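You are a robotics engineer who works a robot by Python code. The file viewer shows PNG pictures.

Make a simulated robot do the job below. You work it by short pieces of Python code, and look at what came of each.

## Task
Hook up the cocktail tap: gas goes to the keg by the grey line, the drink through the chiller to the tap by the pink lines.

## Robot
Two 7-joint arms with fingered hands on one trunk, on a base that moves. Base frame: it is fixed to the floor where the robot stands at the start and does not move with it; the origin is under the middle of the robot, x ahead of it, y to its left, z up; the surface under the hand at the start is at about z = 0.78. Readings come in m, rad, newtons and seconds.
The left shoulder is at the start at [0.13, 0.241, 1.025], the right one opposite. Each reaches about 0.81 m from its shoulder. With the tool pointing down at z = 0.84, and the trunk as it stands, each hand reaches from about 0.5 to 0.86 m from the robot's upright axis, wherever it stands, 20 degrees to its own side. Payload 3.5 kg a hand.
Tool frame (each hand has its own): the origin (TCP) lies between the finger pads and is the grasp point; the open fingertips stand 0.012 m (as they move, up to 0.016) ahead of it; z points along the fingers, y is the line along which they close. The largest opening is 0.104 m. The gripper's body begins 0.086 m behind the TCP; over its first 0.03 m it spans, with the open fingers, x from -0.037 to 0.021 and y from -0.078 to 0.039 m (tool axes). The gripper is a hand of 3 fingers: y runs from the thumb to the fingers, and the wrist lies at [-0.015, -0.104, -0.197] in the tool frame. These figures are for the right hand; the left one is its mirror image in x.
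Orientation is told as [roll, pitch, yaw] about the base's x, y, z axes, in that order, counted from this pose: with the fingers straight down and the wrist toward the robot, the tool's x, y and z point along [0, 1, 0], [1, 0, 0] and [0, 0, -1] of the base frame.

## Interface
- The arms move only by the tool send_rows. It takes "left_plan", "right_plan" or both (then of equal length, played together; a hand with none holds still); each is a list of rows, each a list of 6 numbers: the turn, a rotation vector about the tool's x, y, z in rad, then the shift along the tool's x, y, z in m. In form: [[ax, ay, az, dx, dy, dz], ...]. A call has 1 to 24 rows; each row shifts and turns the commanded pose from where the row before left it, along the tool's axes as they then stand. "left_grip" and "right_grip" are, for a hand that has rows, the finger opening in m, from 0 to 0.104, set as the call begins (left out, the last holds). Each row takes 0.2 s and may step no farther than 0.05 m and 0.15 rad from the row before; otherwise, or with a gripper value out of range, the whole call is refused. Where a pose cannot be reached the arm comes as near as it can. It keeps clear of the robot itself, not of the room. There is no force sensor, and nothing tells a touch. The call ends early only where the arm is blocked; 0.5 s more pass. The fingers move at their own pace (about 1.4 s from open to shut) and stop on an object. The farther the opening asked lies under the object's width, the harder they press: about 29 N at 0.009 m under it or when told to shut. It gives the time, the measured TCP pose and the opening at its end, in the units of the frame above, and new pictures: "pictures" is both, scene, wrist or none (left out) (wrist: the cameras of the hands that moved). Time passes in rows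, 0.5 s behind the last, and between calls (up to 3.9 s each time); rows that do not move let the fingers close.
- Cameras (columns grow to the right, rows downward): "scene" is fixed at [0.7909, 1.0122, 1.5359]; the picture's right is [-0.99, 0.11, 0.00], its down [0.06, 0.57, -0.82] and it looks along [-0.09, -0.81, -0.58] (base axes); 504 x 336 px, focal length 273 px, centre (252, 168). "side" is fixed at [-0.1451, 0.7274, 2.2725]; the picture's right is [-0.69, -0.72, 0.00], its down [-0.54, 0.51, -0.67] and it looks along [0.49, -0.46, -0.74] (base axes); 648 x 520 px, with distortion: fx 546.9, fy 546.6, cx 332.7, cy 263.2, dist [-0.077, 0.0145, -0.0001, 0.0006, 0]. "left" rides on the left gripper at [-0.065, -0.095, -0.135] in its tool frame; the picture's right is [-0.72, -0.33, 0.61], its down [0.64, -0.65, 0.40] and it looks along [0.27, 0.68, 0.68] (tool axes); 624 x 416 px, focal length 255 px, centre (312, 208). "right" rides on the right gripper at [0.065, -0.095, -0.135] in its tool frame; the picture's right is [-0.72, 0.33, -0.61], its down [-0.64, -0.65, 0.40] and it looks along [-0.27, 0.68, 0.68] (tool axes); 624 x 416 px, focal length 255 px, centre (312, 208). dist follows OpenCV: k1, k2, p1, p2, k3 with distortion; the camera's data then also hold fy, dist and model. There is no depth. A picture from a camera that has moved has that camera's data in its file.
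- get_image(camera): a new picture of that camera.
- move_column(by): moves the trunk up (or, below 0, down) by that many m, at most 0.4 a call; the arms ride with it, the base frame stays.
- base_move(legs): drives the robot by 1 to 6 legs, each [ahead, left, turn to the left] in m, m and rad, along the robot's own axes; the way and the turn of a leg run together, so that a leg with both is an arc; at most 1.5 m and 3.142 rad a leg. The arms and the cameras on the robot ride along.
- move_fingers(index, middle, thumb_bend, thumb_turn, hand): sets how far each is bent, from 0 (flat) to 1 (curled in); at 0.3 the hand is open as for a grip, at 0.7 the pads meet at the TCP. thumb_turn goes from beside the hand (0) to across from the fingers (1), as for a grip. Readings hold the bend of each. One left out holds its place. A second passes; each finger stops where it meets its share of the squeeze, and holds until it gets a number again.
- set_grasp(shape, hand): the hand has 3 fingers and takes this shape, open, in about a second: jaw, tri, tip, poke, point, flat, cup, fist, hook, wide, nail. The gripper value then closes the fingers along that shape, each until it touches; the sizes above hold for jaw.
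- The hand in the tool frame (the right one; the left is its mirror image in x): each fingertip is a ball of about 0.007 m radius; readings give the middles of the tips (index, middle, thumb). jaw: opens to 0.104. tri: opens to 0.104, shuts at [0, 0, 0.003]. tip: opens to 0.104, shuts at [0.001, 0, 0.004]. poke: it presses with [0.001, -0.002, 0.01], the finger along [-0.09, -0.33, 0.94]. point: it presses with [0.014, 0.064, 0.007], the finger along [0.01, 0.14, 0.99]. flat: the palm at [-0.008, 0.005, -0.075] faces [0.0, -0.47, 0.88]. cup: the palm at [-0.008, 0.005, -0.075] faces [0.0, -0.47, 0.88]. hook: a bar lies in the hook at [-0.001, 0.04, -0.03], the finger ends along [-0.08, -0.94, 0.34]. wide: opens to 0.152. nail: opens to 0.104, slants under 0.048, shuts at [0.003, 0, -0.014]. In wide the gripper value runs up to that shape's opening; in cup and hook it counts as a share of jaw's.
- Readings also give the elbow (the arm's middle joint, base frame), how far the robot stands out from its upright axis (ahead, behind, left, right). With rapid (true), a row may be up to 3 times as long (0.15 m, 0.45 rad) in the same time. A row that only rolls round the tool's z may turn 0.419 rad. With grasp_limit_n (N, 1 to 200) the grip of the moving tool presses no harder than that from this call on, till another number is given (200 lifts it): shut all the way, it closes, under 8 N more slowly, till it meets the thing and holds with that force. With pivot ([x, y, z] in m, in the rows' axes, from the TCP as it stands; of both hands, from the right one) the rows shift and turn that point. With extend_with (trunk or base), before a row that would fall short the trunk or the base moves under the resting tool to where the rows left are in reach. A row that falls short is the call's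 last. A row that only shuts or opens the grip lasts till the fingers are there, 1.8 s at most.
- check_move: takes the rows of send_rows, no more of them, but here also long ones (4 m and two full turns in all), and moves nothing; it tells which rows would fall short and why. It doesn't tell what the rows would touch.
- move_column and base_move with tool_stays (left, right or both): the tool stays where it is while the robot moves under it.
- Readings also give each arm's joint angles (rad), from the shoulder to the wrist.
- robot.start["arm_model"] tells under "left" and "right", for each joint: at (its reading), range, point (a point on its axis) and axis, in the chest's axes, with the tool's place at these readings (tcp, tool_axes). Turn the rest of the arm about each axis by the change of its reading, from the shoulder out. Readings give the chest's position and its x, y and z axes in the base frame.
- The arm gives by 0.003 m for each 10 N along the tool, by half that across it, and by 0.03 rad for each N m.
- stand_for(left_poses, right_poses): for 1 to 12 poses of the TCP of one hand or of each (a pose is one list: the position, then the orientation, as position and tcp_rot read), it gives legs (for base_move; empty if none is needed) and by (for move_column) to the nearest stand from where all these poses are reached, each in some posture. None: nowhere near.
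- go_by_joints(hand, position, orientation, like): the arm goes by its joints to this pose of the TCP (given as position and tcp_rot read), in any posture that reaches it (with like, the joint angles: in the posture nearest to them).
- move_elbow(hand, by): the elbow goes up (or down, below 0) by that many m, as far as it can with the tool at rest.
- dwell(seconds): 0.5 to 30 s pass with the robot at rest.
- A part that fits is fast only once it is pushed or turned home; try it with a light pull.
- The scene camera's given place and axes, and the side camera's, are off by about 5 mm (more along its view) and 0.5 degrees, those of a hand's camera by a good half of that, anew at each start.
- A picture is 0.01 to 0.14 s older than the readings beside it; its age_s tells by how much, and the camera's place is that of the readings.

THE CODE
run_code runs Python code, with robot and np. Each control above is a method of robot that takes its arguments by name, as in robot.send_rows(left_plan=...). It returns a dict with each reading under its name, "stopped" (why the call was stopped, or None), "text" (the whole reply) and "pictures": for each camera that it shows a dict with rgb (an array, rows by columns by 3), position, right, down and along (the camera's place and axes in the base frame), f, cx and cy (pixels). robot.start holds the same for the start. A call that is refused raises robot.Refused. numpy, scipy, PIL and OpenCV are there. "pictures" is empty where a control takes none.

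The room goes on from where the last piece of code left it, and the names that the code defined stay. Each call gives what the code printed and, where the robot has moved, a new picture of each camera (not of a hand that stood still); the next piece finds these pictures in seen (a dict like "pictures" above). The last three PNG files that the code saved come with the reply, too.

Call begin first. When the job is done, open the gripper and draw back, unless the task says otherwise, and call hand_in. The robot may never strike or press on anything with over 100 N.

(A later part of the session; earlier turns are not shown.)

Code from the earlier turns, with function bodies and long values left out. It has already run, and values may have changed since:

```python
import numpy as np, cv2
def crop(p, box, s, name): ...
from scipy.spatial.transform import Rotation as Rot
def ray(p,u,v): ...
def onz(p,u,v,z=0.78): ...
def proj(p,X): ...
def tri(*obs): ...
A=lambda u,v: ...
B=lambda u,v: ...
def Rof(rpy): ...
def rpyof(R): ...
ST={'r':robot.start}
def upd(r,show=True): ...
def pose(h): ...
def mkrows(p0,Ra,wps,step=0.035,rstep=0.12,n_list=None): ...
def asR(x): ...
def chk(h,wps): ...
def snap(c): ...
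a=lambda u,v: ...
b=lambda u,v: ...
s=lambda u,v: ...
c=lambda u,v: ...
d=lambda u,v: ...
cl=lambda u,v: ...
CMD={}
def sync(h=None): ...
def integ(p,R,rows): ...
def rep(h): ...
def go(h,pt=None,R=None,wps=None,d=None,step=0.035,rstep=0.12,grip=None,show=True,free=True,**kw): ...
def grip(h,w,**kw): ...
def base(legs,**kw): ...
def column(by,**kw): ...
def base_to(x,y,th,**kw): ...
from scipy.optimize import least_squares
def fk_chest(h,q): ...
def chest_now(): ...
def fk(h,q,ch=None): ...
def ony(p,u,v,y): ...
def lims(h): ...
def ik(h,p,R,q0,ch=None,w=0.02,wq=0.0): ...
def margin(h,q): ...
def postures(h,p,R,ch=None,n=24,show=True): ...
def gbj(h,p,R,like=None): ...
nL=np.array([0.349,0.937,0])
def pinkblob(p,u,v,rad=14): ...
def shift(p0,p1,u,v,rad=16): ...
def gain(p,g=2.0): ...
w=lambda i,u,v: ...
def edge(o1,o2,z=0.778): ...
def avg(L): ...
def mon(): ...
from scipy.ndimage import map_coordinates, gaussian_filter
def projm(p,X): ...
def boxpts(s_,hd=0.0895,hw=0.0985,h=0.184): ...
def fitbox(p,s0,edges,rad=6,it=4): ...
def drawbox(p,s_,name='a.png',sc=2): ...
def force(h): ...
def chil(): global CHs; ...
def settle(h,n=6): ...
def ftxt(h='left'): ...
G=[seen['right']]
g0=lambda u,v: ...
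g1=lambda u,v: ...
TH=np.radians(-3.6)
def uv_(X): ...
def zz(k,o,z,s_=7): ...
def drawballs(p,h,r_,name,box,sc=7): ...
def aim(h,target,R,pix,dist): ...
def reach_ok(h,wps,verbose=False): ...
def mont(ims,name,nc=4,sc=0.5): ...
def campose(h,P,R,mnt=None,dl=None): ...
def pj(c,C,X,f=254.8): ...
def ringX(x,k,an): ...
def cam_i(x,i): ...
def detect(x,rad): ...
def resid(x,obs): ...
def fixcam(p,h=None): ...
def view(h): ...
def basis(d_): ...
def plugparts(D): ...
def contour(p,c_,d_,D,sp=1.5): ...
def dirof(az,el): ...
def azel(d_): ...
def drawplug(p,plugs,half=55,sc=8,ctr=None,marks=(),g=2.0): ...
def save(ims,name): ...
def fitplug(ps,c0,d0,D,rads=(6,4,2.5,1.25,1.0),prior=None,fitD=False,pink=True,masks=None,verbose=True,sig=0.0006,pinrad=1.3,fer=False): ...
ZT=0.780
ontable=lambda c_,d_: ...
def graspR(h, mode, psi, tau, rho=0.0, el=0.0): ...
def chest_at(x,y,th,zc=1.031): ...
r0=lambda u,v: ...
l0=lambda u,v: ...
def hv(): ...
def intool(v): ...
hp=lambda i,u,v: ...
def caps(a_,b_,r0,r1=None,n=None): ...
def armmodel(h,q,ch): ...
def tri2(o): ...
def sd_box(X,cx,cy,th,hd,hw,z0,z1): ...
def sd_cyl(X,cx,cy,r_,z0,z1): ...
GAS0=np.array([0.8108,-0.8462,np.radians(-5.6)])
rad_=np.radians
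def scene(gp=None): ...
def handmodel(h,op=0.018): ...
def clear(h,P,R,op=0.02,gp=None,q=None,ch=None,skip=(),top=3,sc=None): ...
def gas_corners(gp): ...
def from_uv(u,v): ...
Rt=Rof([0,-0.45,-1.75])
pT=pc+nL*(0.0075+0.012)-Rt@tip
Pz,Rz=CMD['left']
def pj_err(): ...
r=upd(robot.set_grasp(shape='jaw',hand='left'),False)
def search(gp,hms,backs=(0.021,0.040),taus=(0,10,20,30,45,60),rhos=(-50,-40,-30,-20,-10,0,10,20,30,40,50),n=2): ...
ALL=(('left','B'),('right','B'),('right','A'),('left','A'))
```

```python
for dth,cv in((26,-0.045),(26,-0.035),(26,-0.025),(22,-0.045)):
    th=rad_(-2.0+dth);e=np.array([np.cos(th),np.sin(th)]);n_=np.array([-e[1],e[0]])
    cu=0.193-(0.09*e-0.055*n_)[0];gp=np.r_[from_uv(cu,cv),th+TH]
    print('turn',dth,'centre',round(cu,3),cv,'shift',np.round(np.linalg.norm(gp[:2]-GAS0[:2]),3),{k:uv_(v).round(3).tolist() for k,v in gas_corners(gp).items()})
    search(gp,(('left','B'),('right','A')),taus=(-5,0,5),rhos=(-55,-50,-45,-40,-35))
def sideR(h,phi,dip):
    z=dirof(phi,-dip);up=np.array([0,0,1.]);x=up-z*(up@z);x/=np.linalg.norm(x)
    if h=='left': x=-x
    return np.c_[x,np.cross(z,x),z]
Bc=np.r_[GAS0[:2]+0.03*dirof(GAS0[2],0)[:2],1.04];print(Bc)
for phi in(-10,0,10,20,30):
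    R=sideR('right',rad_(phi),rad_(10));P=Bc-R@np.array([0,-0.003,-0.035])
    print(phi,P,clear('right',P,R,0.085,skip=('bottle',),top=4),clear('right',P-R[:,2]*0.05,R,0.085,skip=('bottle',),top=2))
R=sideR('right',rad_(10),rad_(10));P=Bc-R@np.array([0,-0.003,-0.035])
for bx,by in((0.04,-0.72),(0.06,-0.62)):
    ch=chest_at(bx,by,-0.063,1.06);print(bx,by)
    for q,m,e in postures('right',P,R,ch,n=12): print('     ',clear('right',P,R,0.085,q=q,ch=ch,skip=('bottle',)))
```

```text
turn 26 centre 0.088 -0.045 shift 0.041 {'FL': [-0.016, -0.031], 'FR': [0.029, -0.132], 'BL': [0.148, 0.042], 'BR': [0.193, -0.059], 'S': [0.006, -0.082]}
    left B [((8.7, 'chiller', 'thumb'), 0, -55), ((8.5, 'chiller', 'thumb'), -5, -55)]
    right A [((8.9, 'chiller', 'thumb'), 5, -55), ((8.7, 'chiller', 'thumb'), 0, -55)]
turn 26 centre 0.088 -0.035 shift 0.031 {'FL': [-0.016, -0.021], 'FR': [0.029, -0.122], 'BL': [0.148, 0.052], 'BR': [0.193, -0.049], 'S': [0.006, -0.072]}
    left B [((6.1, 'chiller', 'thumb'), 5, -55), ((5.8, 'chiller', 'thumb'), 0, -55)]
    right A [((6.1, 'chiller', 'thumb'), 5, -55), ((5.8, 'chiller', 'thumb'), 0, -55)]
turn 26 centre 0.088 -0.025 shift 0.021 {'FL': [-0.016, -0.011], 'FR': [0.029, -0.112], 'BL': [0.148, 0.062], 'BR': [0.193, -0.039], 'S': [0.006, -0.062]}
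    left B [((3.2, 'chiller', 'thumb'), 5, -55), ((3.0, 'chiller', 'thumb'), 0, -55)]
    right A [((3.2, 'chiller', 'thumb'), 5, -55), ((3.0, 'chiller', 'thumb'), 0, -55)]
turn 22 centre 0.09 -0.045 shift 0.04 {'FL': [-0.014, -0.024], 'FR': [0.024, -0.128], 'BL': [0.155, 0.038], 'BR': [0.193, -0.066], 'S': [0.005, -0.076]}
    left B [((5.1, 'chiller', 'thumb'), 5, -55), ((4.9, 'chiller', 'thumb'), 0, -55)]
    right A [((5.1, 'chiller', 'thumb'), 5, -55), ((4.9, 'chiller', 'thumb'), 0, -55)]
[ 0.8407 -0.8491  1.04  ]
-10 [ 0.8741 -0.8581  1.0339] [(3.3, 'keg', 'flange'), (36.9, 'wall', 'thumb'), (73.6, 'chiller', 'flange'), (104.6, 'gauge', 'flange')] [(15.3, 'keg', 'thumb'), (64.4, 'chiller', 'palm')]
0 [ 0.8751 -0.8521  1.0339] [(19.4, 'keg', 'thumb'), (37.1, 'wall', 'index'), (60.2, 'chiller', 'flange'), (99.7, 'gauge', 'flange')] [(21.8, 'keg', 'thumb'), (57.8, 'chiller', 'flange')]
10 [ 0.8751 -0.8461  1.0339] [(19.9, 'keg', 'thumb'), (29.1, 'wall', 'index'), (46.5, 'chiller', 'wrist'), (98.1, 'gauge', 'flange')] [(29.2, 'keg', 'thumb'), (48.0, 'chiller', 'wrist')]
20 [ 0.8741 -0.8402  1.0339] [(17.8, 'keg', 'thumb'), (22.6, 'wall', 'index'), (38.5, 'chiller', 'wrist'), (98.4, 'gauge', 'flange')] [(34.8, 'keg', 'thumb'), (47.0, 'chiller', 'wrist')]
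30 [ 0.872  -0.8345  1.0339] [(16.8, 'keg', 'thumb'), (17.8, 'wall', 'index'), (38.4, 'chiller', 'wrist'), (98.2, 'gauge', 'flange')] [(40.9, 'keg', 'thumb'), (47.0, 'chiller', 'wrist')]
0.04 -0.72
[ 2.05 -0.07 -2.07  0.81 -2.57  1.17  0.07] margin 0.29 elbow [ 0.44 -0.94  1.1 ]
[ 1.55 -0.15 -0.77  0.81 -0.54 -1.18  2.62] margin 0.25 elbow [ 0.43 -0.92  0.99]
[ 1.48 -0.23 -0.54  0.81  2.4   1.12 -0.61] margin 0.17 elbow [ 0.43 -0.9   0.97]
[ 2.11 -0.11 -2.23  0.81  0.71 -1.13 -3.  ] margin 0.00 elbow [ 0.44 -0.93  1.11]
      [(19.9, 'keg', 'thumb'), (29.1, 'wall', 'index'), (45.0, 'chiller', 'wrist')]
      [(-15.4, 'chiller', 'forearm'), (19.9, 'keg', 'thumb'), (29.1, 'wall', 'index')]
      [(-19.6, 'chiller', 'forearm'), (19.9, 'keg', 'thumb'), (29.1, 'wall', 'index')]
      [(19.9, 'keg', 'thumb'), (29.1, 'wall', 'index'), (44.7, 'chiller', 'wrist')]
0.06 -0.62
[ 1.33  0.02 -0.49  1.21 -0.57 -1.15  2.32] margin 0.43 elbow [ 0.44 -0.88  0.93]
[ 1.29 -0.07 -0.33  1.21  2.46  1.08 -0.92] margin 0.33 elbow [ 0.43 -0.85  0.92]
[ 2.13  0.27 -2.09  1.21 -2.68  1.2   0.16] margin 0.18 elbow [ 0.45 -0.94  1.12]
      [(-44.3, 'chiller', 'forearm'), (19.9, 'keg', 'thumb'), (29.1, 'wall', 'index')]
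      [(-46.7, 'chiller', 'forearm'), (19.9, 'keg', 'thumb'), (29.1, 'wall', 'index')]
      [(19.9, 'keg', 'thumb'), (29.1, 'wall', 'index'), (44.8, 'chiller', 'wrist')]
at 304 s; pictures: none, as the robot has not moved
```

```python
go('left',[0.50,-0.56,1.10],[0,-0.3,-0.7],show=False)
go('right',[0.48,-0.98,1.14],[0,-0.4,0.0],show=False)
r=column(0.07,tool_stays='both')
r=base_to(0.07,-0.78,-0.063,tool_stays='both')
print(r['chest position'],r['chest axes'])
RG=sideR('right',rad_(8),rad_(10));PG=Bc-RG@np.array([0,-0.003,-0.036])
for P in(PG,PG-RG[:,2]*0.13+[0,0,0.02]):
    for q,m,e in postures('right',P,RG,n=12): print('     ',clear('right',P,RG,0.085,q=q,skip=('bottle',)))
```

```text
t 308.5 stopped None base [-0.0541, -0.8388, -0.062] trunk [-0.198, 0.556]
  left [0.5007, -0.5588, 1.0999] [0.0, -0.298, -0.701] open 0.0996 elb [0.1709, -0.3227, 1.1299] q [2.005, 1.328, -1.265, 1.833, 1.841, -1.101, -0.082]
  right [0.4795, -0.9805, 1.1411] [-0.005, -0.396, 0.0] open 0.0495 elb [0.2205, -1.2564, 1.2584] q [2.485, 0.66, -1.667, 2.077, 1.176, -1.391, 1.422]
t 312.1 stopped None base [0.0648, -0.7776, -0.062] trunk [-0.197, 0.557]
  left [0.4972, -0.5575, 1.1007] [0.0, -0.3, -0.699] open 0.0996 elb [0.2378, -0.2471, 1.1211] q [2.061, 1.511, -1.145, 2.346, 1.813, -1.127, 0.323]
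  right [0.4773, -0.9777, 1.1421] [-0.006, -0.397, 0.004] open 0.0495 elb [0.262, -1.2693, 1.244] q [2.663, 0.983, -1.545, 2.491, 1.419, -1.525, 1.471]
[0.1478, -0.7832, 1.1018] [[0.9727, -0.0581, -0.2248], [0.0596, 0.9982, 0.0], [0.2244, -0.0134, 0.9744]]
[ 1.86 -0.29 -2.09  0.54 -2.58  1.2   0.07] margin 0.11 elbow [ 0.44 -0.93  1.1 ]
[ 1.53 -0.31 -0.94  0.54 -0.54 -1.2   2.86] margin 0.09 elbow [ 0.43 -0.93  1.04]
[ 1.48 -0.36 -0.68  0.54  2.34  1.15 -0.35] margin 0.04 elbow [ 0.43 -0.92  1.03]
[ 1.92 -0.33 -2.34  0.54  0.8  -1.15 -3.  ] margin 0.00 elbow [ 0.44 -0.92  1.11]
      [(20.2, 'keg', 'thumb'), (29.6, 'wall', 'index'), (48.3, 'chiller', 'wrist')]
      [(20.2, 'keg', 'thumb'), (21.3, 'chiller', 'elbow'), (29.6, 'wall', 'index')]
      [(20.2, 'keg', 'thumb'), (23.8, 'chiller', 'forearm'), (29.6, 'wall', 'index')]
      [(20.2, 'keg', 'thumb'), (29.6, 'wall', 'index'), (47.7, 'chiller', 'wrist')]
[ 2.25  0.   -2.14  1.56 -2.41  1.65  0.41] margin 0.36 elbow [ 0.43 -1.02  1.22]
[ 2.26 -0.   -2.14  1.56  0.74 -1.65 -2.72] margin 0.28 elbow [ 0.43 -1.02  1.22]
[ 1.14 -0.16 -0.75  1.56 -0.78 -1.62  2.34] margin 0.24 elbow [ 0.4  -0.97  0.93]
[ 1.11 -0.2  -0.7   1.56  2.31  1.58 -0.84] margin 0.21 elbow [ 0.4  -0.96  0.93]
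      [(64.1, 'keg', 'thumb'), (80.4, 'chiller', 'wrist'), (153.9, 'gauge', 'middle')]
      [(64.1, 'keg', 'thumb'), (80.4, 'chiller', 'wrist'), (153.9, 'gauge', 'middle')]
      [(-14.4, 'chiller', 'forearm'), (64.1, 'keg', 'thumb'), (69.0, 'glass1', 'elbow')]
      [(-9.0, 'chiller', 'forearm'), (64.1, 'keg', 'thumb'), (75.6, 'glass1', 'elbow')]
at 312 s; pictures: scene, right, left, side
```

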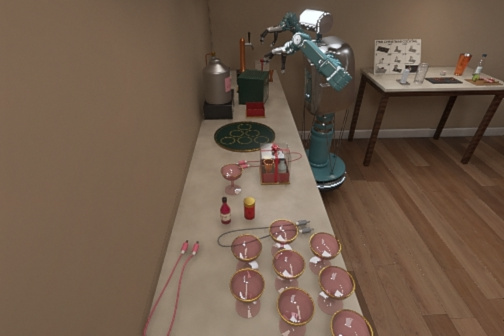

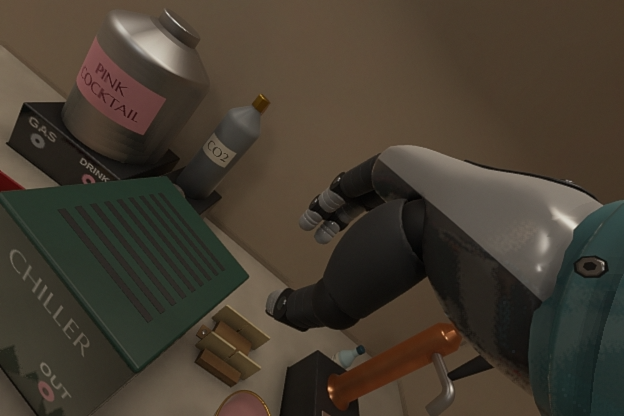

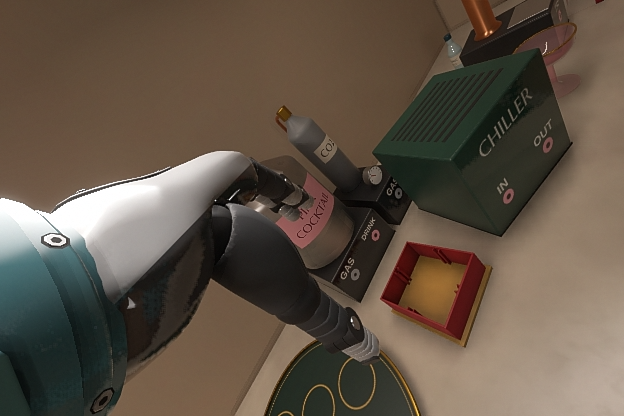

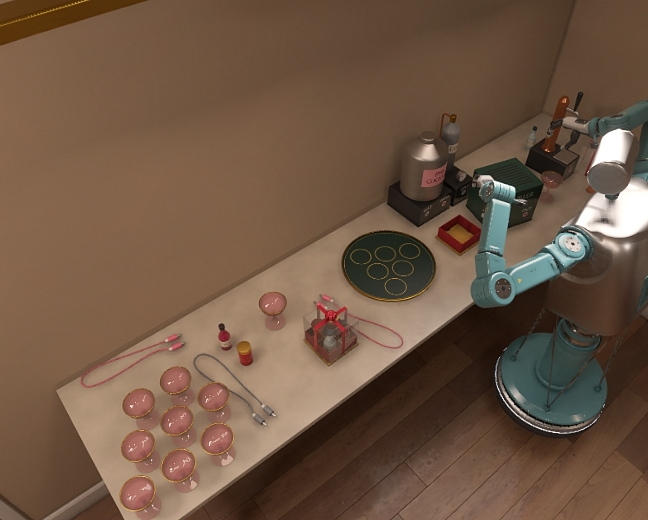

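```python
go('left',[0.50,-0.40,1.10],[0,-0.3,-0.5],show=False)
go('right',[0.52,-0.90,1.24],[0,-0.5,0.0],show=False)
r=base_to(0.085,-0.64,-0.063,tool_stays='both')
P1_=np.array([0.60,-0.92,1.26])
for P in(PG,P1_):
    for q,m,e in postures('right',P,RG,n=12): print('     ',clear('right',P,RG,0.085,q=q,skip=('bottle',)))
```

```text
!! big error [ 0.001   0.0032 -0.0062]
t 318.1 stopped None base [0.0859, -0.6339, -0.055] trunk [-0.197, 0.557]
  left [0.5006, -0.3931, 1.0948] [-0.003, -0.3, -0.502] open 0.0996 elb [0.2338, -0.1023, 1.1177] q [1.991, 1.599, -1.016, 2.457, 1.714, -1.197, 0.539]
  right [0.5189, -0.8932, 1.2375] [-0.002, -0.504, 0.001] open 0.0495 elb [0.26, -1.1438, 1.2256] q [2.651, 1.096, -1.382, 2.231, 1.443, -1.546, 1.096]
[ 1.18 -0.   -0.51  1.22 -0.68 -1.16  2.41] margin 0.40 elbow [ 0.43 -0.88  0.94]
[ 1.15 -0.06 -0.41  1.22  2.39  1.11 -0.79] margin 0.34 elbow [ 0.43 -0.87  0.94]
[ 2.03  0.21 -2.16  1.22 -2.69  1.28  0.27] margin 0.17 elbow [ 0.47 -0.94  1.15]
      [(-38.6, 'chiller', 'forearm'), (20.2, 'keg', 'thumb'), (29.6, 'wall', 'index')]
      [(-37.4, 'chiller', 'forearm'), (20.2, 'keg', 'thumb'), (29.6, 'wall', 'index')]
      [(20.2, 'keg', 'thumb'), (29.6, 'wall', 'index'), (47.7, 'chiller', 'wrist')]
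[-0.08  2.36  0.94  2.32 -2.14  1.59  0.09] margin 0.19 elbow [ 0.25 -1.08  1.31]
[ 2.57  0.91 -1.66  2.32 -2.31  1.88 -0.13] margin 0.13 elbow [ 0.31 -1.11  1.24]
[ 1.39 -0.24 -0.07  2.32  2.37  1.95 -1.94] margin 0.06 elbow [ 0.46 -0.82  1.01]
[-0.59  2.23  1.51  2.32  0.83 -1.88  3.  ] margin 0.00 elbow [ 0.31 -1.11  1.24]
[ 2.29  0.9  -1.34  2.32  0.71 -2.01  2.87] margin 0.00 elbow [ 0.34 -1.11  1.2 ]
      [(267.0, 'chiller', 'upper'), (275.4, 'keg', 'thumb'), (300.7, 'wall', 'index')]
      [(222.1, 'tower', 'elbow'), (245.6, 'chiller', 'upper'), (275.4, 'keg', 'thumb')]
      [(3.0, 'chiller', 'elbow'), (159.7, 'redbox', 'elbow'), (175.5, 'table', 'elbow')]
      [(219.8, 'tower', 'elbow'), (244.1, 'chiller', 'upper'), (275.4, 'keg', 'thumb')]
      [(197.5, 'tower', 'elbow'), (222.4, 'chiller', 'upper'), (266.9, 'glass1', 'elbow')]
at 318 s; pictures: scene, right, left, side
```

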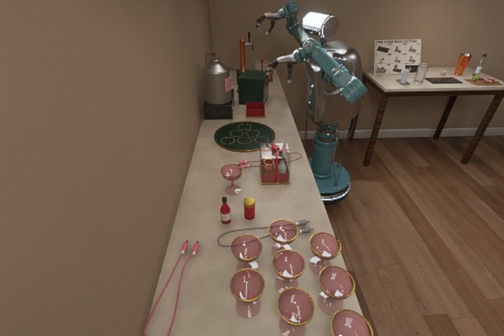

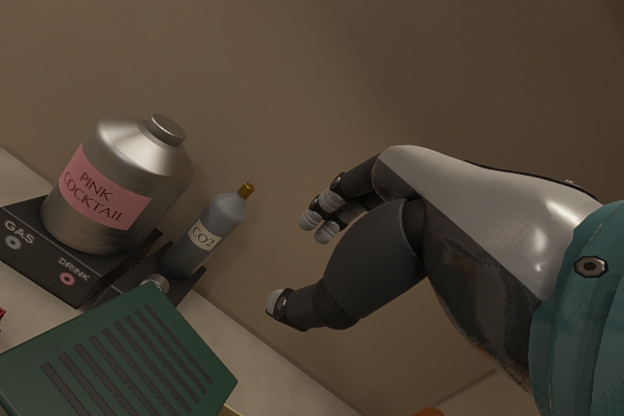

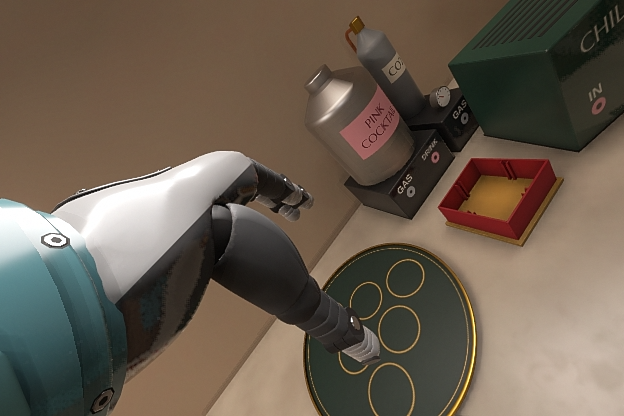

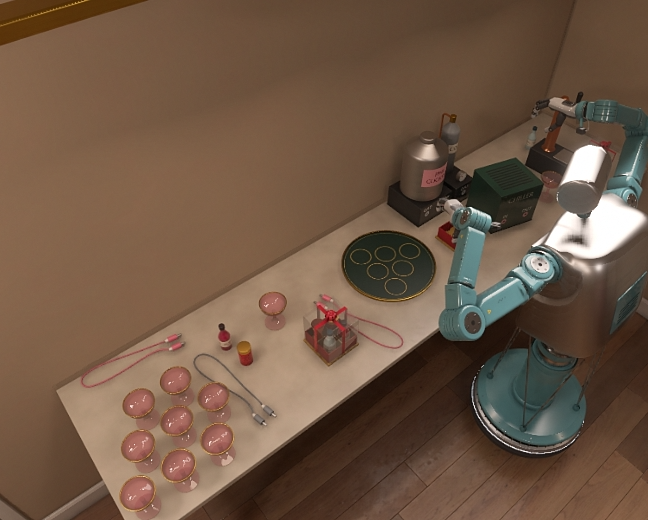

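```python
def wrapq(h,q):
    L=lims(h);q=q.copy()
    for i in(0,2,4,6):
        for k in(-1,1):
            if L[i,0]<=q[i]+k*2*np.pi<=L[i,1]: q[i]+=k*2*np.pi
    return q
def ike(h,p,R,q0,ze,ch):
    L=lims(h);q0=np.clip(q0,L[:,0]+1e-3,L[:,1]-1e-3)
    def f(q):
        pp,RR,pts=fk(h,q,ch);return np.r_[(pp-p)*10,Rot.from_matrix(RR@R.T).as_rotvec()*2,(pts[3][2]-ze)*1.0]
    s_=least_squares(f,q0,bounds=(L[:,0],L[:,1]),max_nfev=30);pp,RR,pts=fk(h,s_.x,ch)
    return s_.x,np.linalg.norm(pp-p)+0.2*np.linalg.norm(Rot.from_matrix(RR@R.T).as_rotvec()),pts
for by in(-0.64,-0.72):
  for dip in(10,25):
    for phi in(0,15,30):
        R=sideR('right',rad_(phi),rad_(dip));P=Bc-R@np.array([0,-0.003,-0.036]);ch=chest_at(0.085,by,-0.06,1.10)
        for q0 in([2.0,0.2,-2.0,1.2,-2.6,1.2,0.2],[1.8,0.2,-1.6,1.2,0.3,-1.2,-2.9],[1.8,0.2,-1.6,1.2,0.2,-1.2,2.9],[1.6,0.2,-1.2,1.2,2.7,1.2,-0.3]):
            for ze in(1.05,1.12):
                q,e,pts=ike('right',P,R,np.array(q0),ze,ch)
                if e<0.002 and abs(pts[3][2]-ze)<0.02 and margin('right',q).min()>0.12: print(by,dip,phi,ze,np.round(q,2),'m %.2f'%margin('right',q).min())
```

```text
-0.64 25 0 1.12 [ 1.91  0.16 -1.78  1.02 -2.62  1.44 -0.2 ] m 0.24
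-0.64 25 0 1.05 [ 1.62  0.13 -1.19  1.02  0.01 -1.53  2.64] m 0.36
-0.64 25 15 1.12 [ 1.91  0.34 -1.75  1.25 -2.68  1.25 -0.27] m 0.19
-0.64 25 15 1.05 [ 1.62  0.32 -1.25  1.25  0.16 -1.34  2.58] m 0.42
-0.64 25 15 1.12 [ 1.91  0.34 -1.75  1.25  0.47 -1.25  2.87] m 0.13
-0.64 25 30 1.12 [ 1.91  0.48 -1.75  1.35 -2.67  0.97 -0.39] m 0.19
-0.64 25 30 1.05 [ 1.61  0.46 -1.26  1.35  0.29 -1.08  2.44] m 0.56
-0.64 25 30 1.12 [ 1.91  0.48 -1.75  1.35  0.47 -0.97  2.76] m 0.24
-0.72 10 0 1.12 [ 1.94 -0.12 -2.09  0.83 -2.57  1.41  0.17] m 0.28
-0.72 25 0 1.12 [ 1.92 -0.12 -1.86  0.75 -2.51  1.43 -0.19] m 0.29
-0.72 25 0 1.05 [ 1.6  -0.15 -1.04  0.75 -0.19 -1.51  2.62] m 0.25
-0.72 25 15 1.12 [ 1.91  0.11 -1.76  1.09 -2.64  1.31 -0.25] m 0.22
-0.72 25 15 1.05 [ 1.63  0.09 -1.24  1.09  0.08 -1.4   2.6 ] m 0.41
-0.72 25 30 1.12 [ 1.91  0.28 -1.74  1.26 -2.67  1.07 -0.34] m 0.19
-0.72 25 30 1.05 [ 1.63  0.26 -1.27  1.26  0.22 -1.17  2.5 ] m 0.51
-0.72 25 30 1.12 [ 1.91  0.28 -1.74  1.26  0.47 -1.07  2.8 ] m 0.20
at 318 s; pictures: none, as the robot has not moved
```

```python
RG=sideR('right',rad_(12),rad_(22));Bc[2]=1.038
PG=Bc-RG@np.array([0,-0.003,-0.030]);ap=dirof(rad_(12),0)
wps=[([0.68,-0.88,1.18],RG),(PG-ap*0.11+[0,0,0.01],RG)]
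print(PG)
for P,R in wps+[(PG,RG)]: print(clear('right',np.array(P),R,0.088,top=4))
def cl_now(h,top=3,skip=()):
    r=ST['r'];print('   clear',clear(h,*pose(h),max(0.0,r[h+'_opening']),q=r[h+'_joint angles'],top=top,skip=skip))
if reach_ok('right',wps+[(PG,RG)],True):
    go('right',wps=wps[:1],grip=0.088);cl_now('right')
    go('right',wps=wps[1:]);cl_now('right')
```

```text
[ 0.8685 -0.8463  1.0268]
[(151.5, 'bottle', 'index'), (158.8, 'keg', 'thumb'), (196.4, 'chiller', 'middle'), (218.7, 'wall', 'index')]
[(52.3, 'bottle', 'thumb'), (62.9, 'keg', 'thumb'), (74.3, 'chiller', 'flange'), (116.1, 'gauge', 'thumb')]
[(1.4, 'bottle', 'index'), (18.5, 'keg', 'thumb'), (32.7, 'wall', 'index'), (68.8, 'chiller', 'flange')]
right every row is in reach
right at [ 0.6807 -0.8791  1.1793] [1.184, 0.001, -1.36] meas-cmd mm [ 0.7  0.9 -0.7] rot [0.    0.003 0.001] open 0.0897 bend [0.36, 0.36, 0.36, 0.98] elb [0.3834, -1.0789, 1.1974] q [2.213, 0.745, -1.534, 2.1, 0.712, -1.824, 2.861] t 321.1
   clear [(150.4, 'bottle', 'index'), (157.3, 'keg', 'thumb'), (195.8, 'chiller', 'middle')]
right at [ 0.7612 -0.8706  1.0362] [1.184, -0.001, -1.358] meas-cmd mm [ 0.3 -1.5 -0.6] rot [-0.002  0.003  0.003] open 0.0897 bend [0.36, 0.36, 0.36, 0.98] elb [0.4222, -1.0518, 1.0869] q [1.742, 0.641, -1.51, 1.88, 0.271, -1.658, 2.885] t 322.6
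   clear [(52.1, 'bottle', 'thumb'), (63.5, 'keg', 'thumb'), (74.1, 'chiller', 'flange')]
at 323 s; pictures: scene, right, side
```

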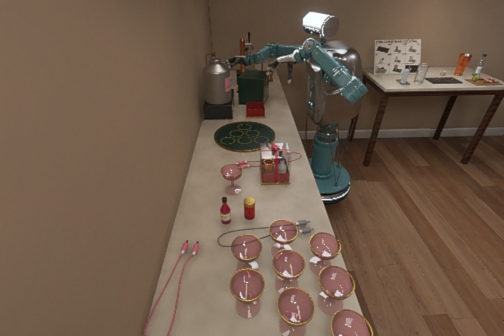

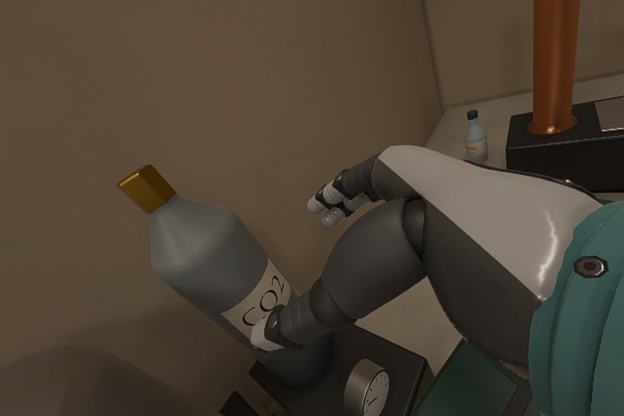

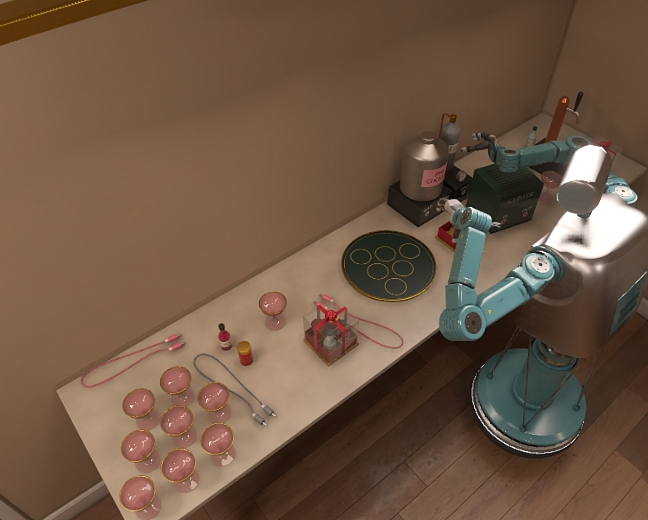

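```python
RO=Rof([0,-0.35,-0.6]);PO_=aim('left',[0.75,-0.83,0.88],RO,(440,200),0.36);print(PO_,clear('left',PO_,RO,0.03))
if reach_ok('left',[(PO_,RO)],True): go('left',PO_,RO,grip=0.02)
cl_now('left')
GM=dict(hd=0.09,hw=0.055,h=0.088,bu=0.03,br=0.033,sh=0.29,gu=-0.0705,gz=0.110,gr=0.022,rr=0.012,rz=0.05)
def gasT(s_):
    s_=np.r_[s_,np.zeros(6-len(s_))]
    return np.array([s_[0],s_[1],ZT+s_[3]]),Rot.from_euler('z',s_[2]).as_matrix()@Rot.from_rotvec([s_[4],s_[5],0]).as_matrix()
def gas_curves(s_,cam,M=None):
    M=M or GM;t_,R=gasT(s_);cl_=R.T@(cam-t_);hd,hw,h=M['hd'],M['hw'],M['h'];C={}
    vis=dict(F=cl_[0]<-hd,B=cl_[0]>hd,L=cl_[1]>hw,R=cl_[1]<-hw,T=cl_[2]>h,D=False)
    ts=np.linspace(0.06,0.94,14)[:,None];seg=lambda a_,b_:np.array(a_)+ts*(np.array(b_)-np.array(a_))
    for z,nz in((0,'D'),(h,'T')):
        for x,nx in((-hd,'F'),(hd,'B')):
            if vis[nx] or vis[nz]: C[nx+nz]=seg([x,-hw,z],[x,hw,z])
        for y,ny in((hw,'L'),(-hw,'R')):
            if vis[ny] or vis[nz]: C[ny+nz]=seg([-hd,y,z],[hd,y,z])
    for x,nx in((-hd,'F'),(hd,'B')):
        for y,ny in((hw,'L'),(-hw,'R')):
            if vis[nx] or vis[ny]: C[nx+ny]=seg([x,y,0],[x,y,h])
    an=np.linspace(0,2*np.pi,20)
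    if vis['F']: C['ring']=np.c_[np.full(20,-hd),M['rr']*np.cos(an),M['rz']+M['rr']*np.sin(an)]
    if cl_[0]<M['gu']: C['gauge']=np.c_[np.full(20,M['gu']),M['gr']*np.cos(an),M['gz']+M['gr']*np.sin(an)]
    dv=cl_[:2]-[M['bu'],0];a0=np.arctan2(dv[1],dv[0]);da=np.arccos(M['br']/np.linalg.norm(dv))
    for sg,nm in((1,'b1'),(-1,'b2')):
        xy=[M['bu']+M['br']*np.cos(a0+sg*da),M['br']*np.sin(a0+sg*da)];C[nm]=seg(xy+[h-0.01],xy+[M['sh']+0.012])
    return {k:v@R.T+t_ for k,v in C.items()}
def drawgas(p,s_,half=110,sc=4,ctr=None):
    C=gas_curves(s_,p['position']);return drawplug(p,[],half=half,sc=sc,ctr=np.r_[s_[:2],0.92] if ctr is None else ctr,marks=list(C.values()))
vl=view('left');vr=view('right')
save(drawgas(vl,GAS0,half=120,sc=4),'a.png');save(drawgas(vr,GAS0,half=140,sc=4,ctr=np.r_[GAS0[:2],1.0]),'b.png');save(drawgas(G[1],GAS0,half=140,sc=4),'c.png')
```

```text
[ 0.696  -0.6698  1.0204] [(9.5, 'keg', 'middle'), (143.0, 'kegstand', 'thumb'), (143.6, 'chiller', 'index')]
left every row is in reach
left at [ 0.6936 -0.6707  1.0201] [-0.002, -0.348, -0.597] meas-cmd mm [-2.4 -0.9 -0.3] rot [-0.     0.003  0.002] open 0.0193 bend [0.62, 0.62, 0.63, 1.0] elb [0.4873, -0.3055, 1.1092] q [1.808, 0.48, -1.346, 1.801, 0.901, -1.098, 0.894] t 325.1
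   clear [(13.3, 'keg', 'middle'), (142.4, 'chiller', 'index'), (143.6, 'kegstand', 'thumb')]
at 325 s; pictures: scene, left, side, a.png, b.png, c.png
```

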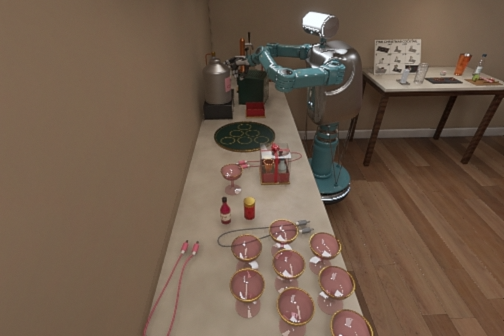

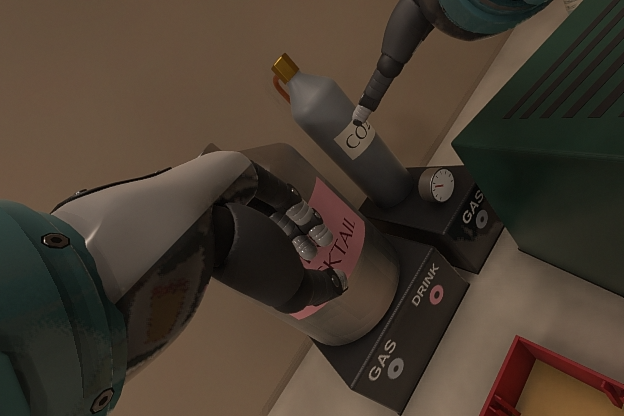

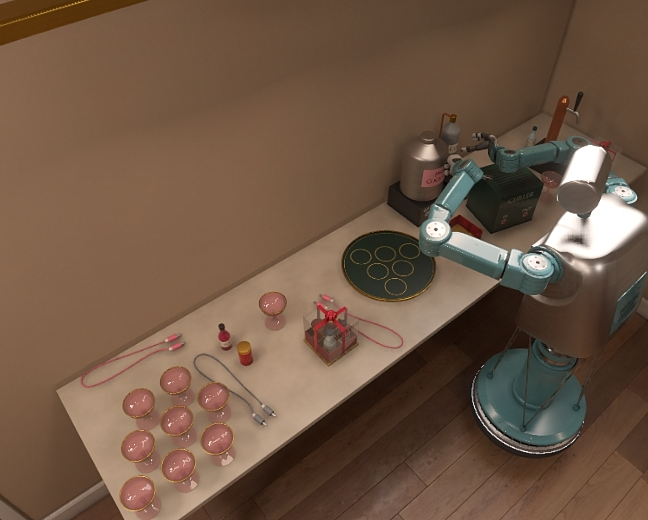

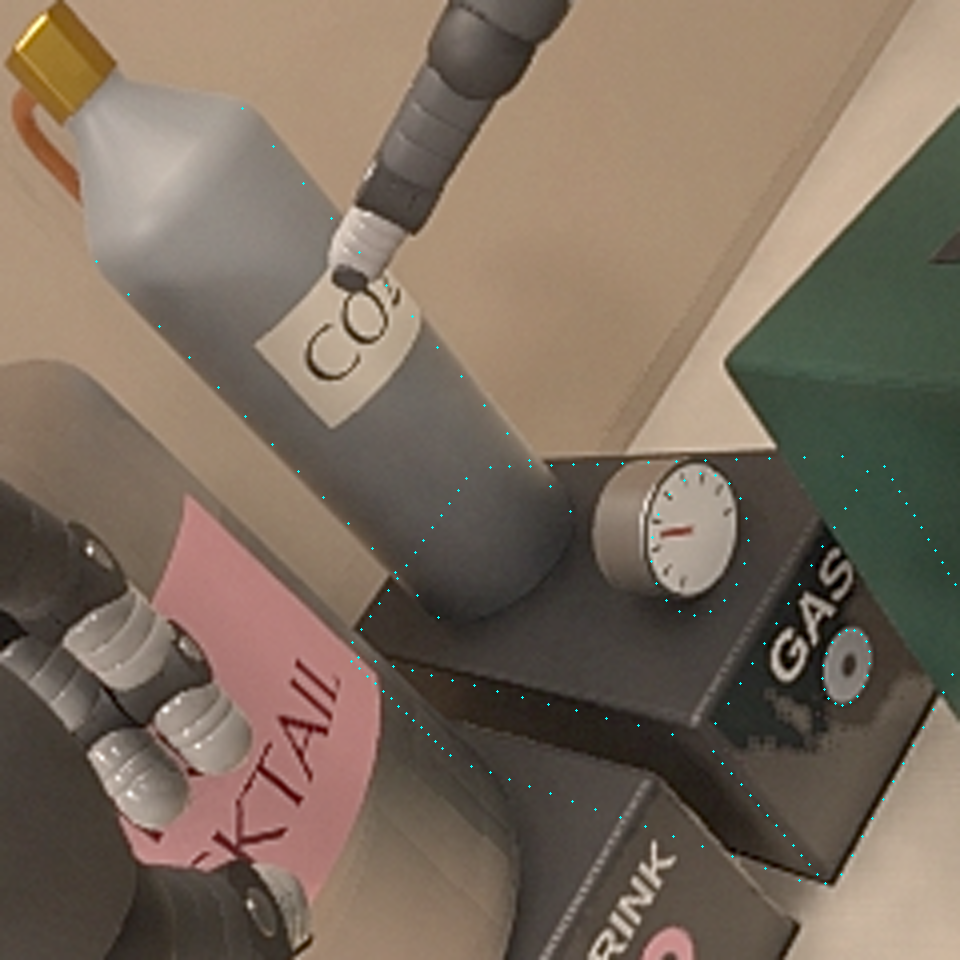

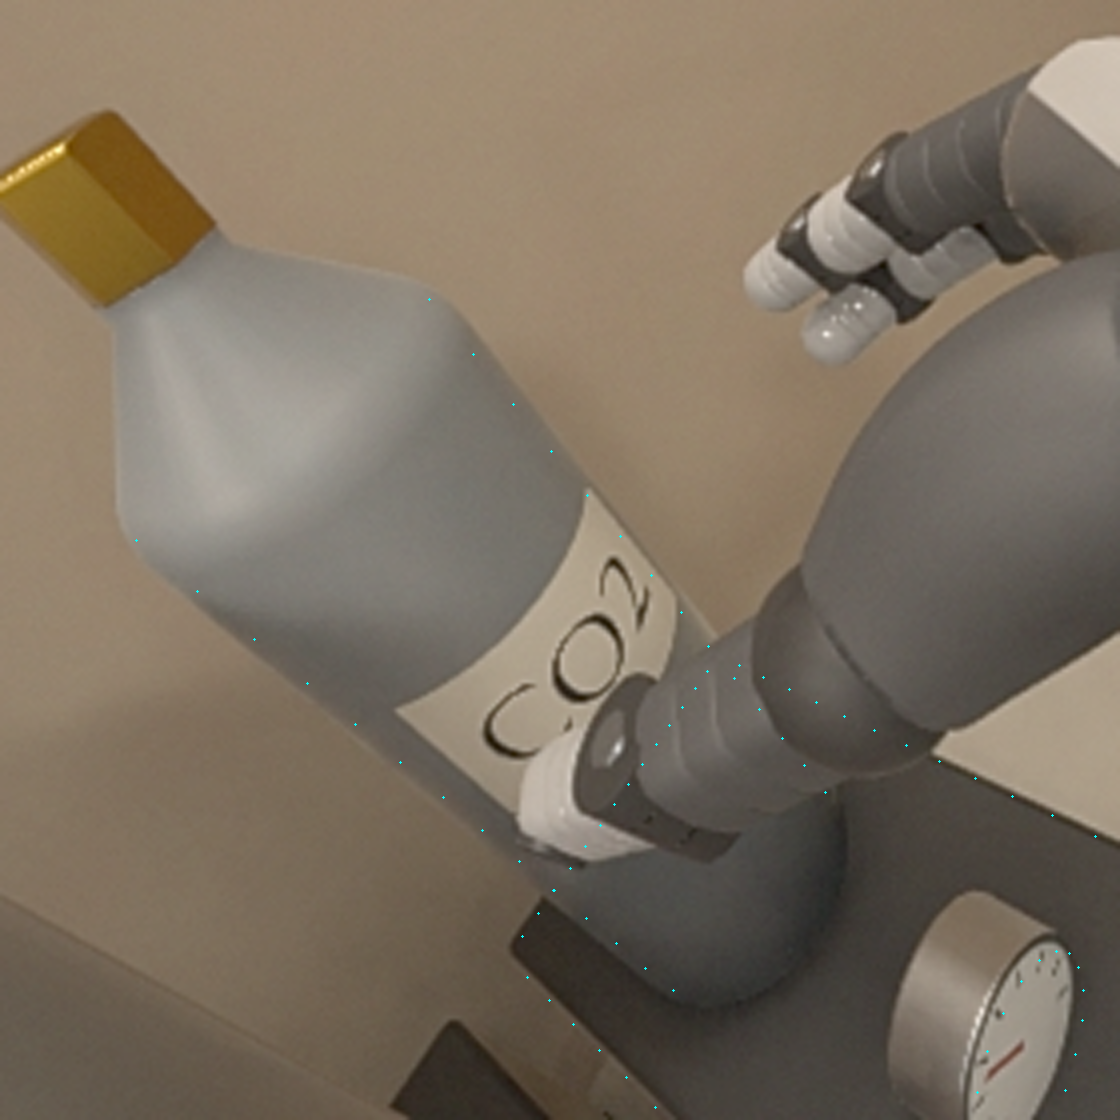

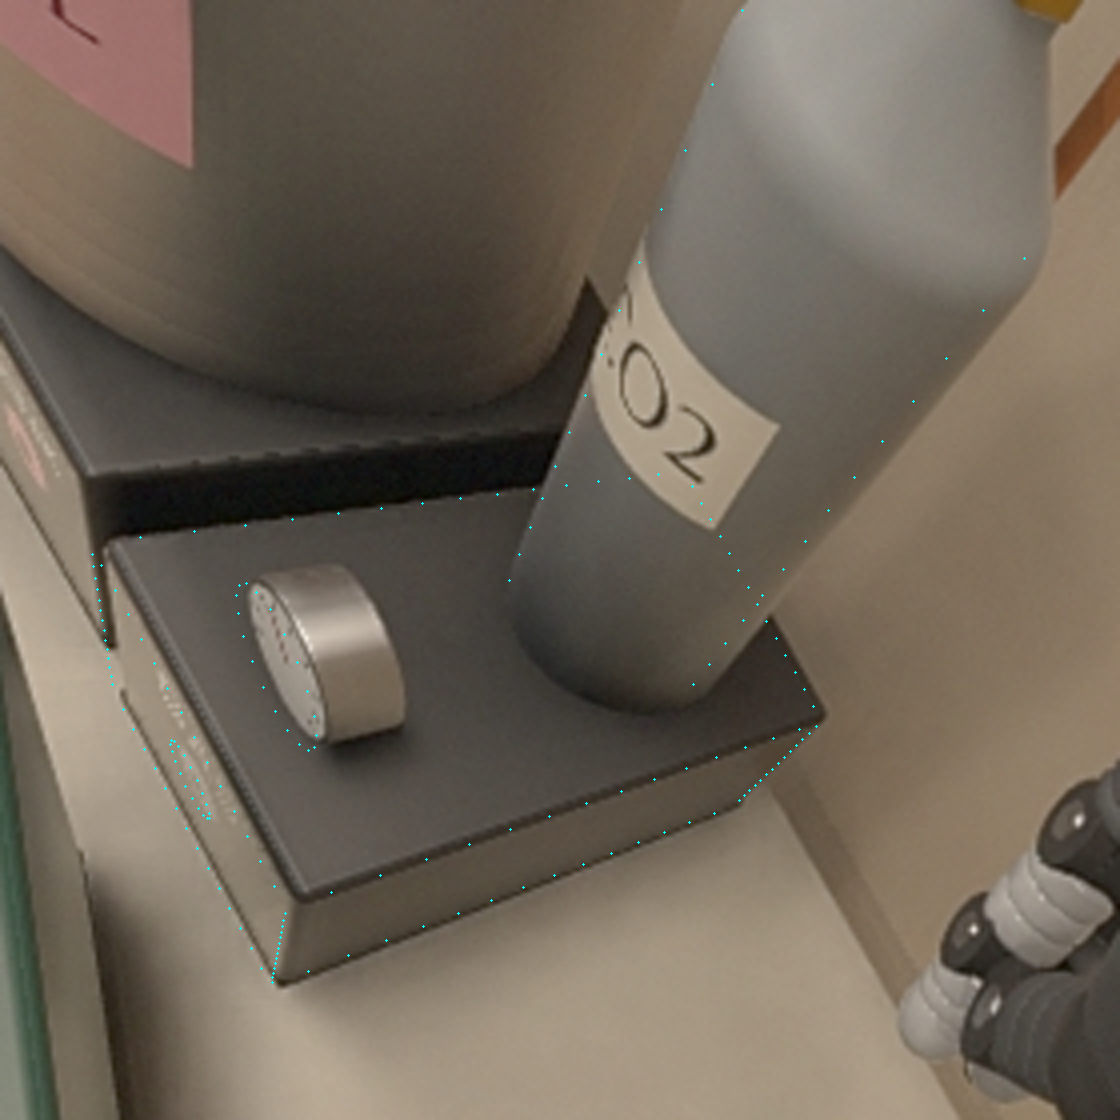

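```python
go('left',d=[-0.03,0,0],show=False);cl_now('left')
GM.update(h=0.090,br=0.034,gu=-0.069,gz=0.112,gr=0.0215)
def hand_spheres():
    out=[];r=ST['r']
    for h in('left','right'):
        P,R=pose(h);hm=handmodel(h,max(0,r[h+'_opening']))
        Sx=np.concatenate([v for k,v in hm.items() if k!='camera']);out.append(np.c_[P+Sx[:,:3]@R.T,Sx[:,3]+0.003])
        out.append(np.concatenate(list(armmodel(h,r[h+'_joint angles'],chest_now()).values())))
    return np.concatenate(out)
def occluded(cam,X,sph,sdfs):
    D=X-cam;L=np.linalg.norm(D,axis=1);D=D/L[:,None];occ=np.zeros(len(X),bool)
    if sph is not None:
        Cc=sph[:,:3]-cam;t_=D@Cc.T;d2=(Cc**2).sum(1)[None]-t_**2
        occ|=((d2<sph[:,3]**2)&(t_>0.0)&(t_<L[:,None])&((Cc**2).sum(1)>sph[:,3]**2)[None]).any(1)
    ts=np.linspace(0.15,0.985,60);Y=(cam+ts[None,:,None]*(X-cam)[:,None,:]).reshape(-1,3)
    for f_,m in sdfs: occ|=(f_(Y).reshape(len(X),-1)<m).any(1)
    return occ
def edge_obs(p,U,T,rad,thr=6,im=None):
    im=gaussian_filter(p['rgb'].astype(float),(0.6,0.6,0)) if im is None else im
    N=np.c_[-T[:,1],T[:,0]];N/=np.linalg.norm(N,axis=1)[:,None]+1e-12;ss=np.arange(-rad-.5,rad+.51,0.125)
    Qq=U[:,None,:]+ss[None,:,None]*N[:,None,:]
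    col=np.stack([map_coordinates(im[...,ch],[Qq[...,1],Qq[...,0]],order=1,mode='nearest') for ch in range(3)],-1)
    g=np.linalg.norm(col[:,8:]-col[:,:-8],axis=2);j=g.argmax(1);k=np.arange(len(U))
    ok=(g[k,j]>thr)&(j>0)&(j<g.shape[1]-1)&(U[:,0]>6)&(U[:,0]<617)&(U[:,1]>6)&(U[:,1]<409)
    return ok,Qq[k,j+4],N
def fitgas(ps,s0,rads=(5,3,2,1.5),flat=False,verbose=True,sph='now',skip=()):
    s_=np.r_[s0,np.zeros(6-len(s0))];s00=s_.copy();sph=hand_spheres() if isinstance(sph,str) else sph
    ims=[gaussian_filter(p['rgb'].astype(float),(0.6,0.6,0)) for p in ps]
    for rad in rads:
        sc=scene(s_[:3]);t_,R=gasT(s_);obs=[]
        sdfs=[(sc['chiller'],0.002),(sc['kegstand'],0.002),(sc['keg'],0.002),(sc['bottle'],-0.004),(sc['gauge'],-0.004),(sc['gasstand'],-0.005)]
        for p,im in zip(ps,ims):
            C={k:v for k,v in gas_curves(s_,p['position']).items() if k not in skip};X=np.concatenate(list(C.values()));T=np.concatenate([np.gradient(projm(p,v),axis=0) for v in C.values()])
            ok,q,N=edge_obs(p,projm(p,X),T,rad,im=im);ok&=~occluded(p['position'],X,sph,sdfs)
            obs.append(((X[ok]-t_)@R,q[ok],N[ok]))
        def f(z):
            t_,R=gasT(z);e=np.concatenate([((projm(p,Y@R.T+t_)-q)*N).sum(1) for p,(Y,q,N) in zip(ps,obs)])/0.4;k=max(1.2,rad*0.8)
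            zc=np.array([(R@[a_*0.09,b_*0.055,0]+t_)[2]-ZT for a_ in(-1,1) for b_ in(-1,1)])
            return np.r_[np.sign(e)*k*np.sqrt(np.log1p((e/k)**2)),zc.min()/0.0005,z[4:]/(1e-5 if flat else 0.05),(z[:3]-s00[:3])/[.02,.02,.2]]
        so=least_squares(f,s_,x_scale=[.001,.001,.01,.001,.01,.01],max_nfev=20);s_=so.x
    n=sum(len(o[0]) for o in obs);t_,R=gasT(s_)
    zc={k:round(float((R@[a_*0.09,b_*0.055,0]+t_)[2]-ZT)*1000,1) for k,(a_,b_) in dict(FL=(-1,1),FR=(-1,-1),BL=(1,1),BR=(1,-1)).items()}
    txt='gas shift mm %s turn %.1f tilt %s lift %s n %d res %.2f'%(np.round((s_[:2]-GAS0[:2])*1000,1),np.degrees(s_[2]-GAS0[2]),np.round(np.degrees(s_[4:]),2),zc,n,np.median(np.abs(so.fun[:n]))*0.4)
    if verbose: print(txt)
    return s_,txt
vl=view('left');vr=view('right')
for ps in([vl],[vr],[vl,vr]): GS,_=fitgas(ps,GAS0)
fitgas([G[1]],GAS0,sph=None,flat=True);fitgas([G[1],vl],GAS0,sph=None,flat=True)
go('right',PG-ap*0.04,RG,step=0.02,grip=0.096);cl_now('right',4)
go('right',PG-ap*0.004,RG,step=0.01);cl_now('right',4)
```

```text
clear [(43.9, 'keg', 'middle'), (134.3, 'chiller', 'index'), (155.4, 'kegstand', 'middle')]
gas shift mm [-3.5  2.9] turn 1.0 tilt [1.55 1.31] lift {'FL': 7.8, 'FR': 4.9, 'BL': 3.7, 'BR': 0.7} n 91 res 0.30
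gas shift mm [ 1.6 -1.9] turn -0.3 tilt [-0.64 -0.23] lift {'FL': -0.0, 'FR': 1.2, 'BL': 0.7, 'BR': 1.9} n 36 res 0.13
gas shift mm [-1.2 -1.2] turn -0.3 tilt [-0.49  0.64] lift {'FL': 2.2, 'FR': 3.1, 'BL': 0.2, 'BR': 1.1} n 120 res 0.39
gas shift mm [ 1.  -1.8] turn -0.2 tilt [0. 0.] lift {'FL': 0.8, 'FR': 0.8, 'BL': 0.8, 'BR': 0.8} n 153 res 0.34
gas shift mm [ 0.8 -1.5] turn 0.1 tilt [-0.  0.] lift {'FL': 0.6, 'FR': 0.6, 'BL': 0.6, 'BR': 0.6} n 240 res 0.43
right at [ 0.828  -0.8531  1.0254] [1.181, 0.0, -1.356] meas-cmd mm [-1.4  1.5 -1.4] rot [-0.001  0.006  0.005] open 0.0963 bend [0.33, 0.33, 0.33, 0.98] elb [0.4455, -1.0076, 1.0536] q [1.614, 0.461, -1.344, 1.534, 0.148, -1.503, 2.735] t 327.0
   clear [(14.5, 'bottle', 'thumb'), (23.5, 'keg', 'thumb'), (31.4, 'chiller', 'elbow'), (71.3, 'wall', 'index')]
right at [ 0.8637 -0.8474  1.0263] [1.192, -0.003, -1.367] meas-cmd mm [-0.9 -0.3 -0.5] rot [-0.002 -0.006 -0.006] open 0.0962 bend [0.33, 0.33, 0.34, 0.98] elb [0.4591, -0.9713, 1.056] q [1.625, 0.351, -1.332, 1.309, 0.126, -1.395, 2.712] t 328.2
   clear [(4.4, 'bottle', 'index'), (15.7, 'keg', 'thumb'), (18.9, 'chiller', 'elbow'), (36.6, 'wall', 'index')]
at 328 s; pictures: scene, right, left, side
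```

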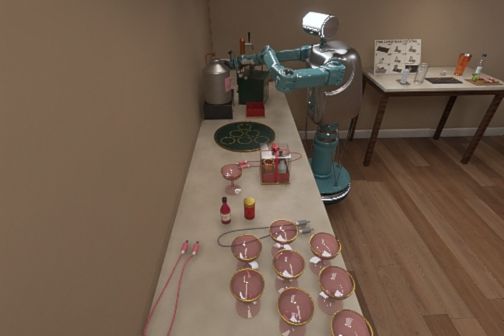

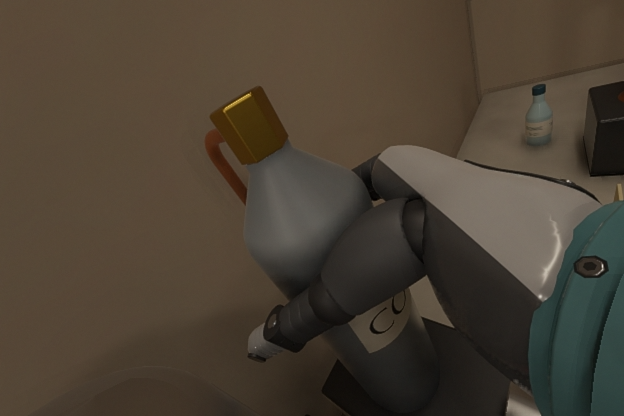

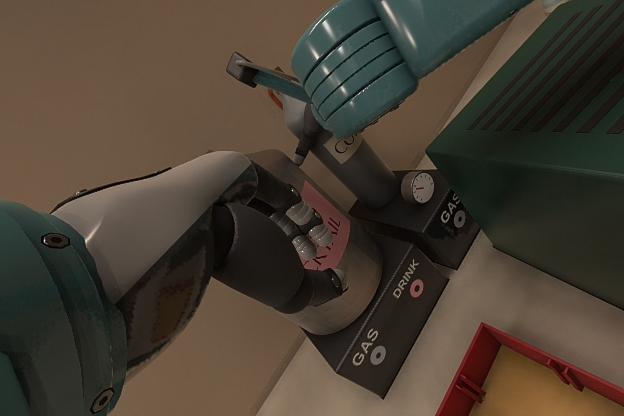

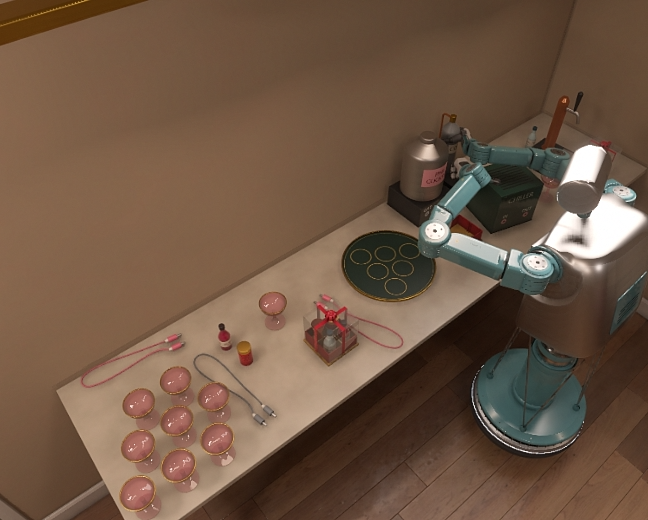

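```python
r=upd(robot.move_elbow(hand='right',by=0.035),False);rep('right');cl_now('right',4)
print(settle('right'))
REF=view('left')
def ft(h='right'):
    F=force(h);pm,Rm=pose(h);cp,cR=CMD[h];e=dirof(GS[2],0);n_=np.array([-e[1],e[0],0])
    return F,'pm %s Fback %.0f Fleft %.0f Fup %.0f |F| %.0f rot %s'%(pm,F@e,F@n_,F[2],np.linalg.norm(F),np.round(Rot.from_matrix(Rm@cR.T).as_rotvec(),3))
GS=np.r_[GAS0,0,0,0]
for i in range(10):
    go('right',d=ap*0.002,show=False,free=False)
    F,tx=ft();print(i,tx)
    if F@ap>9: break
```

```text
right at [ 0.8646 -0.8486  1.026 ] [1.196, -0.004, -1.368] meas-cmd mm [ 0.3 -1.4 -0.6] rot [-0.001 -0.008 -0.005] open 0.0964 bend [0.33, 0.33, 0.34, 0.98] elb [0.4604, -0.9828, 1.092] q [1.775, 0.368, -1.58, 1.307, 0.281, -1.363, 2.864] t 329.1
   clear [(5.3, 'bottle', 'index'), (16.9, 'keg', 'thumb'), (35.7, 'wall', 'index'), (55.0, 'chiller', 'elbow')]
[ 0.0002 -0.0007  0.0004 -0.0023 -0.004  -0.0026]
0 pm [ 0.8652 -0.8482  1.0288] Fback 2 Fleft 4 Fup -9 |F| 10 rot [-0.002 -0.004 -0.005]
1 pm [ 0.8675 -0.8462  1.0277] Fback 4 Fleft -6 Fup -3 |F| 8 rot [ 0.001 -0.004  0.002]
2 pm [ 0.8692 -0.8482  1.0293] Fback 0 Fleft 9 Fup -12 |F| 15 rot [ 0.001 -0.004 -0.   ]
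3 pm [ 0.8698 -0.8483  1.0298] Fback 5 Fleft 12 Fup -14 |F| 19 rot [ 0.001 -0.006 -0.002]
4 pm [ 0.8715 -0.8463  1.0286] Fback 9 Fleft 2 Fup -7 |F| 11 rot [ 0.    -0.007  0.002]
at 337 s; pictures: scene, right, side
```

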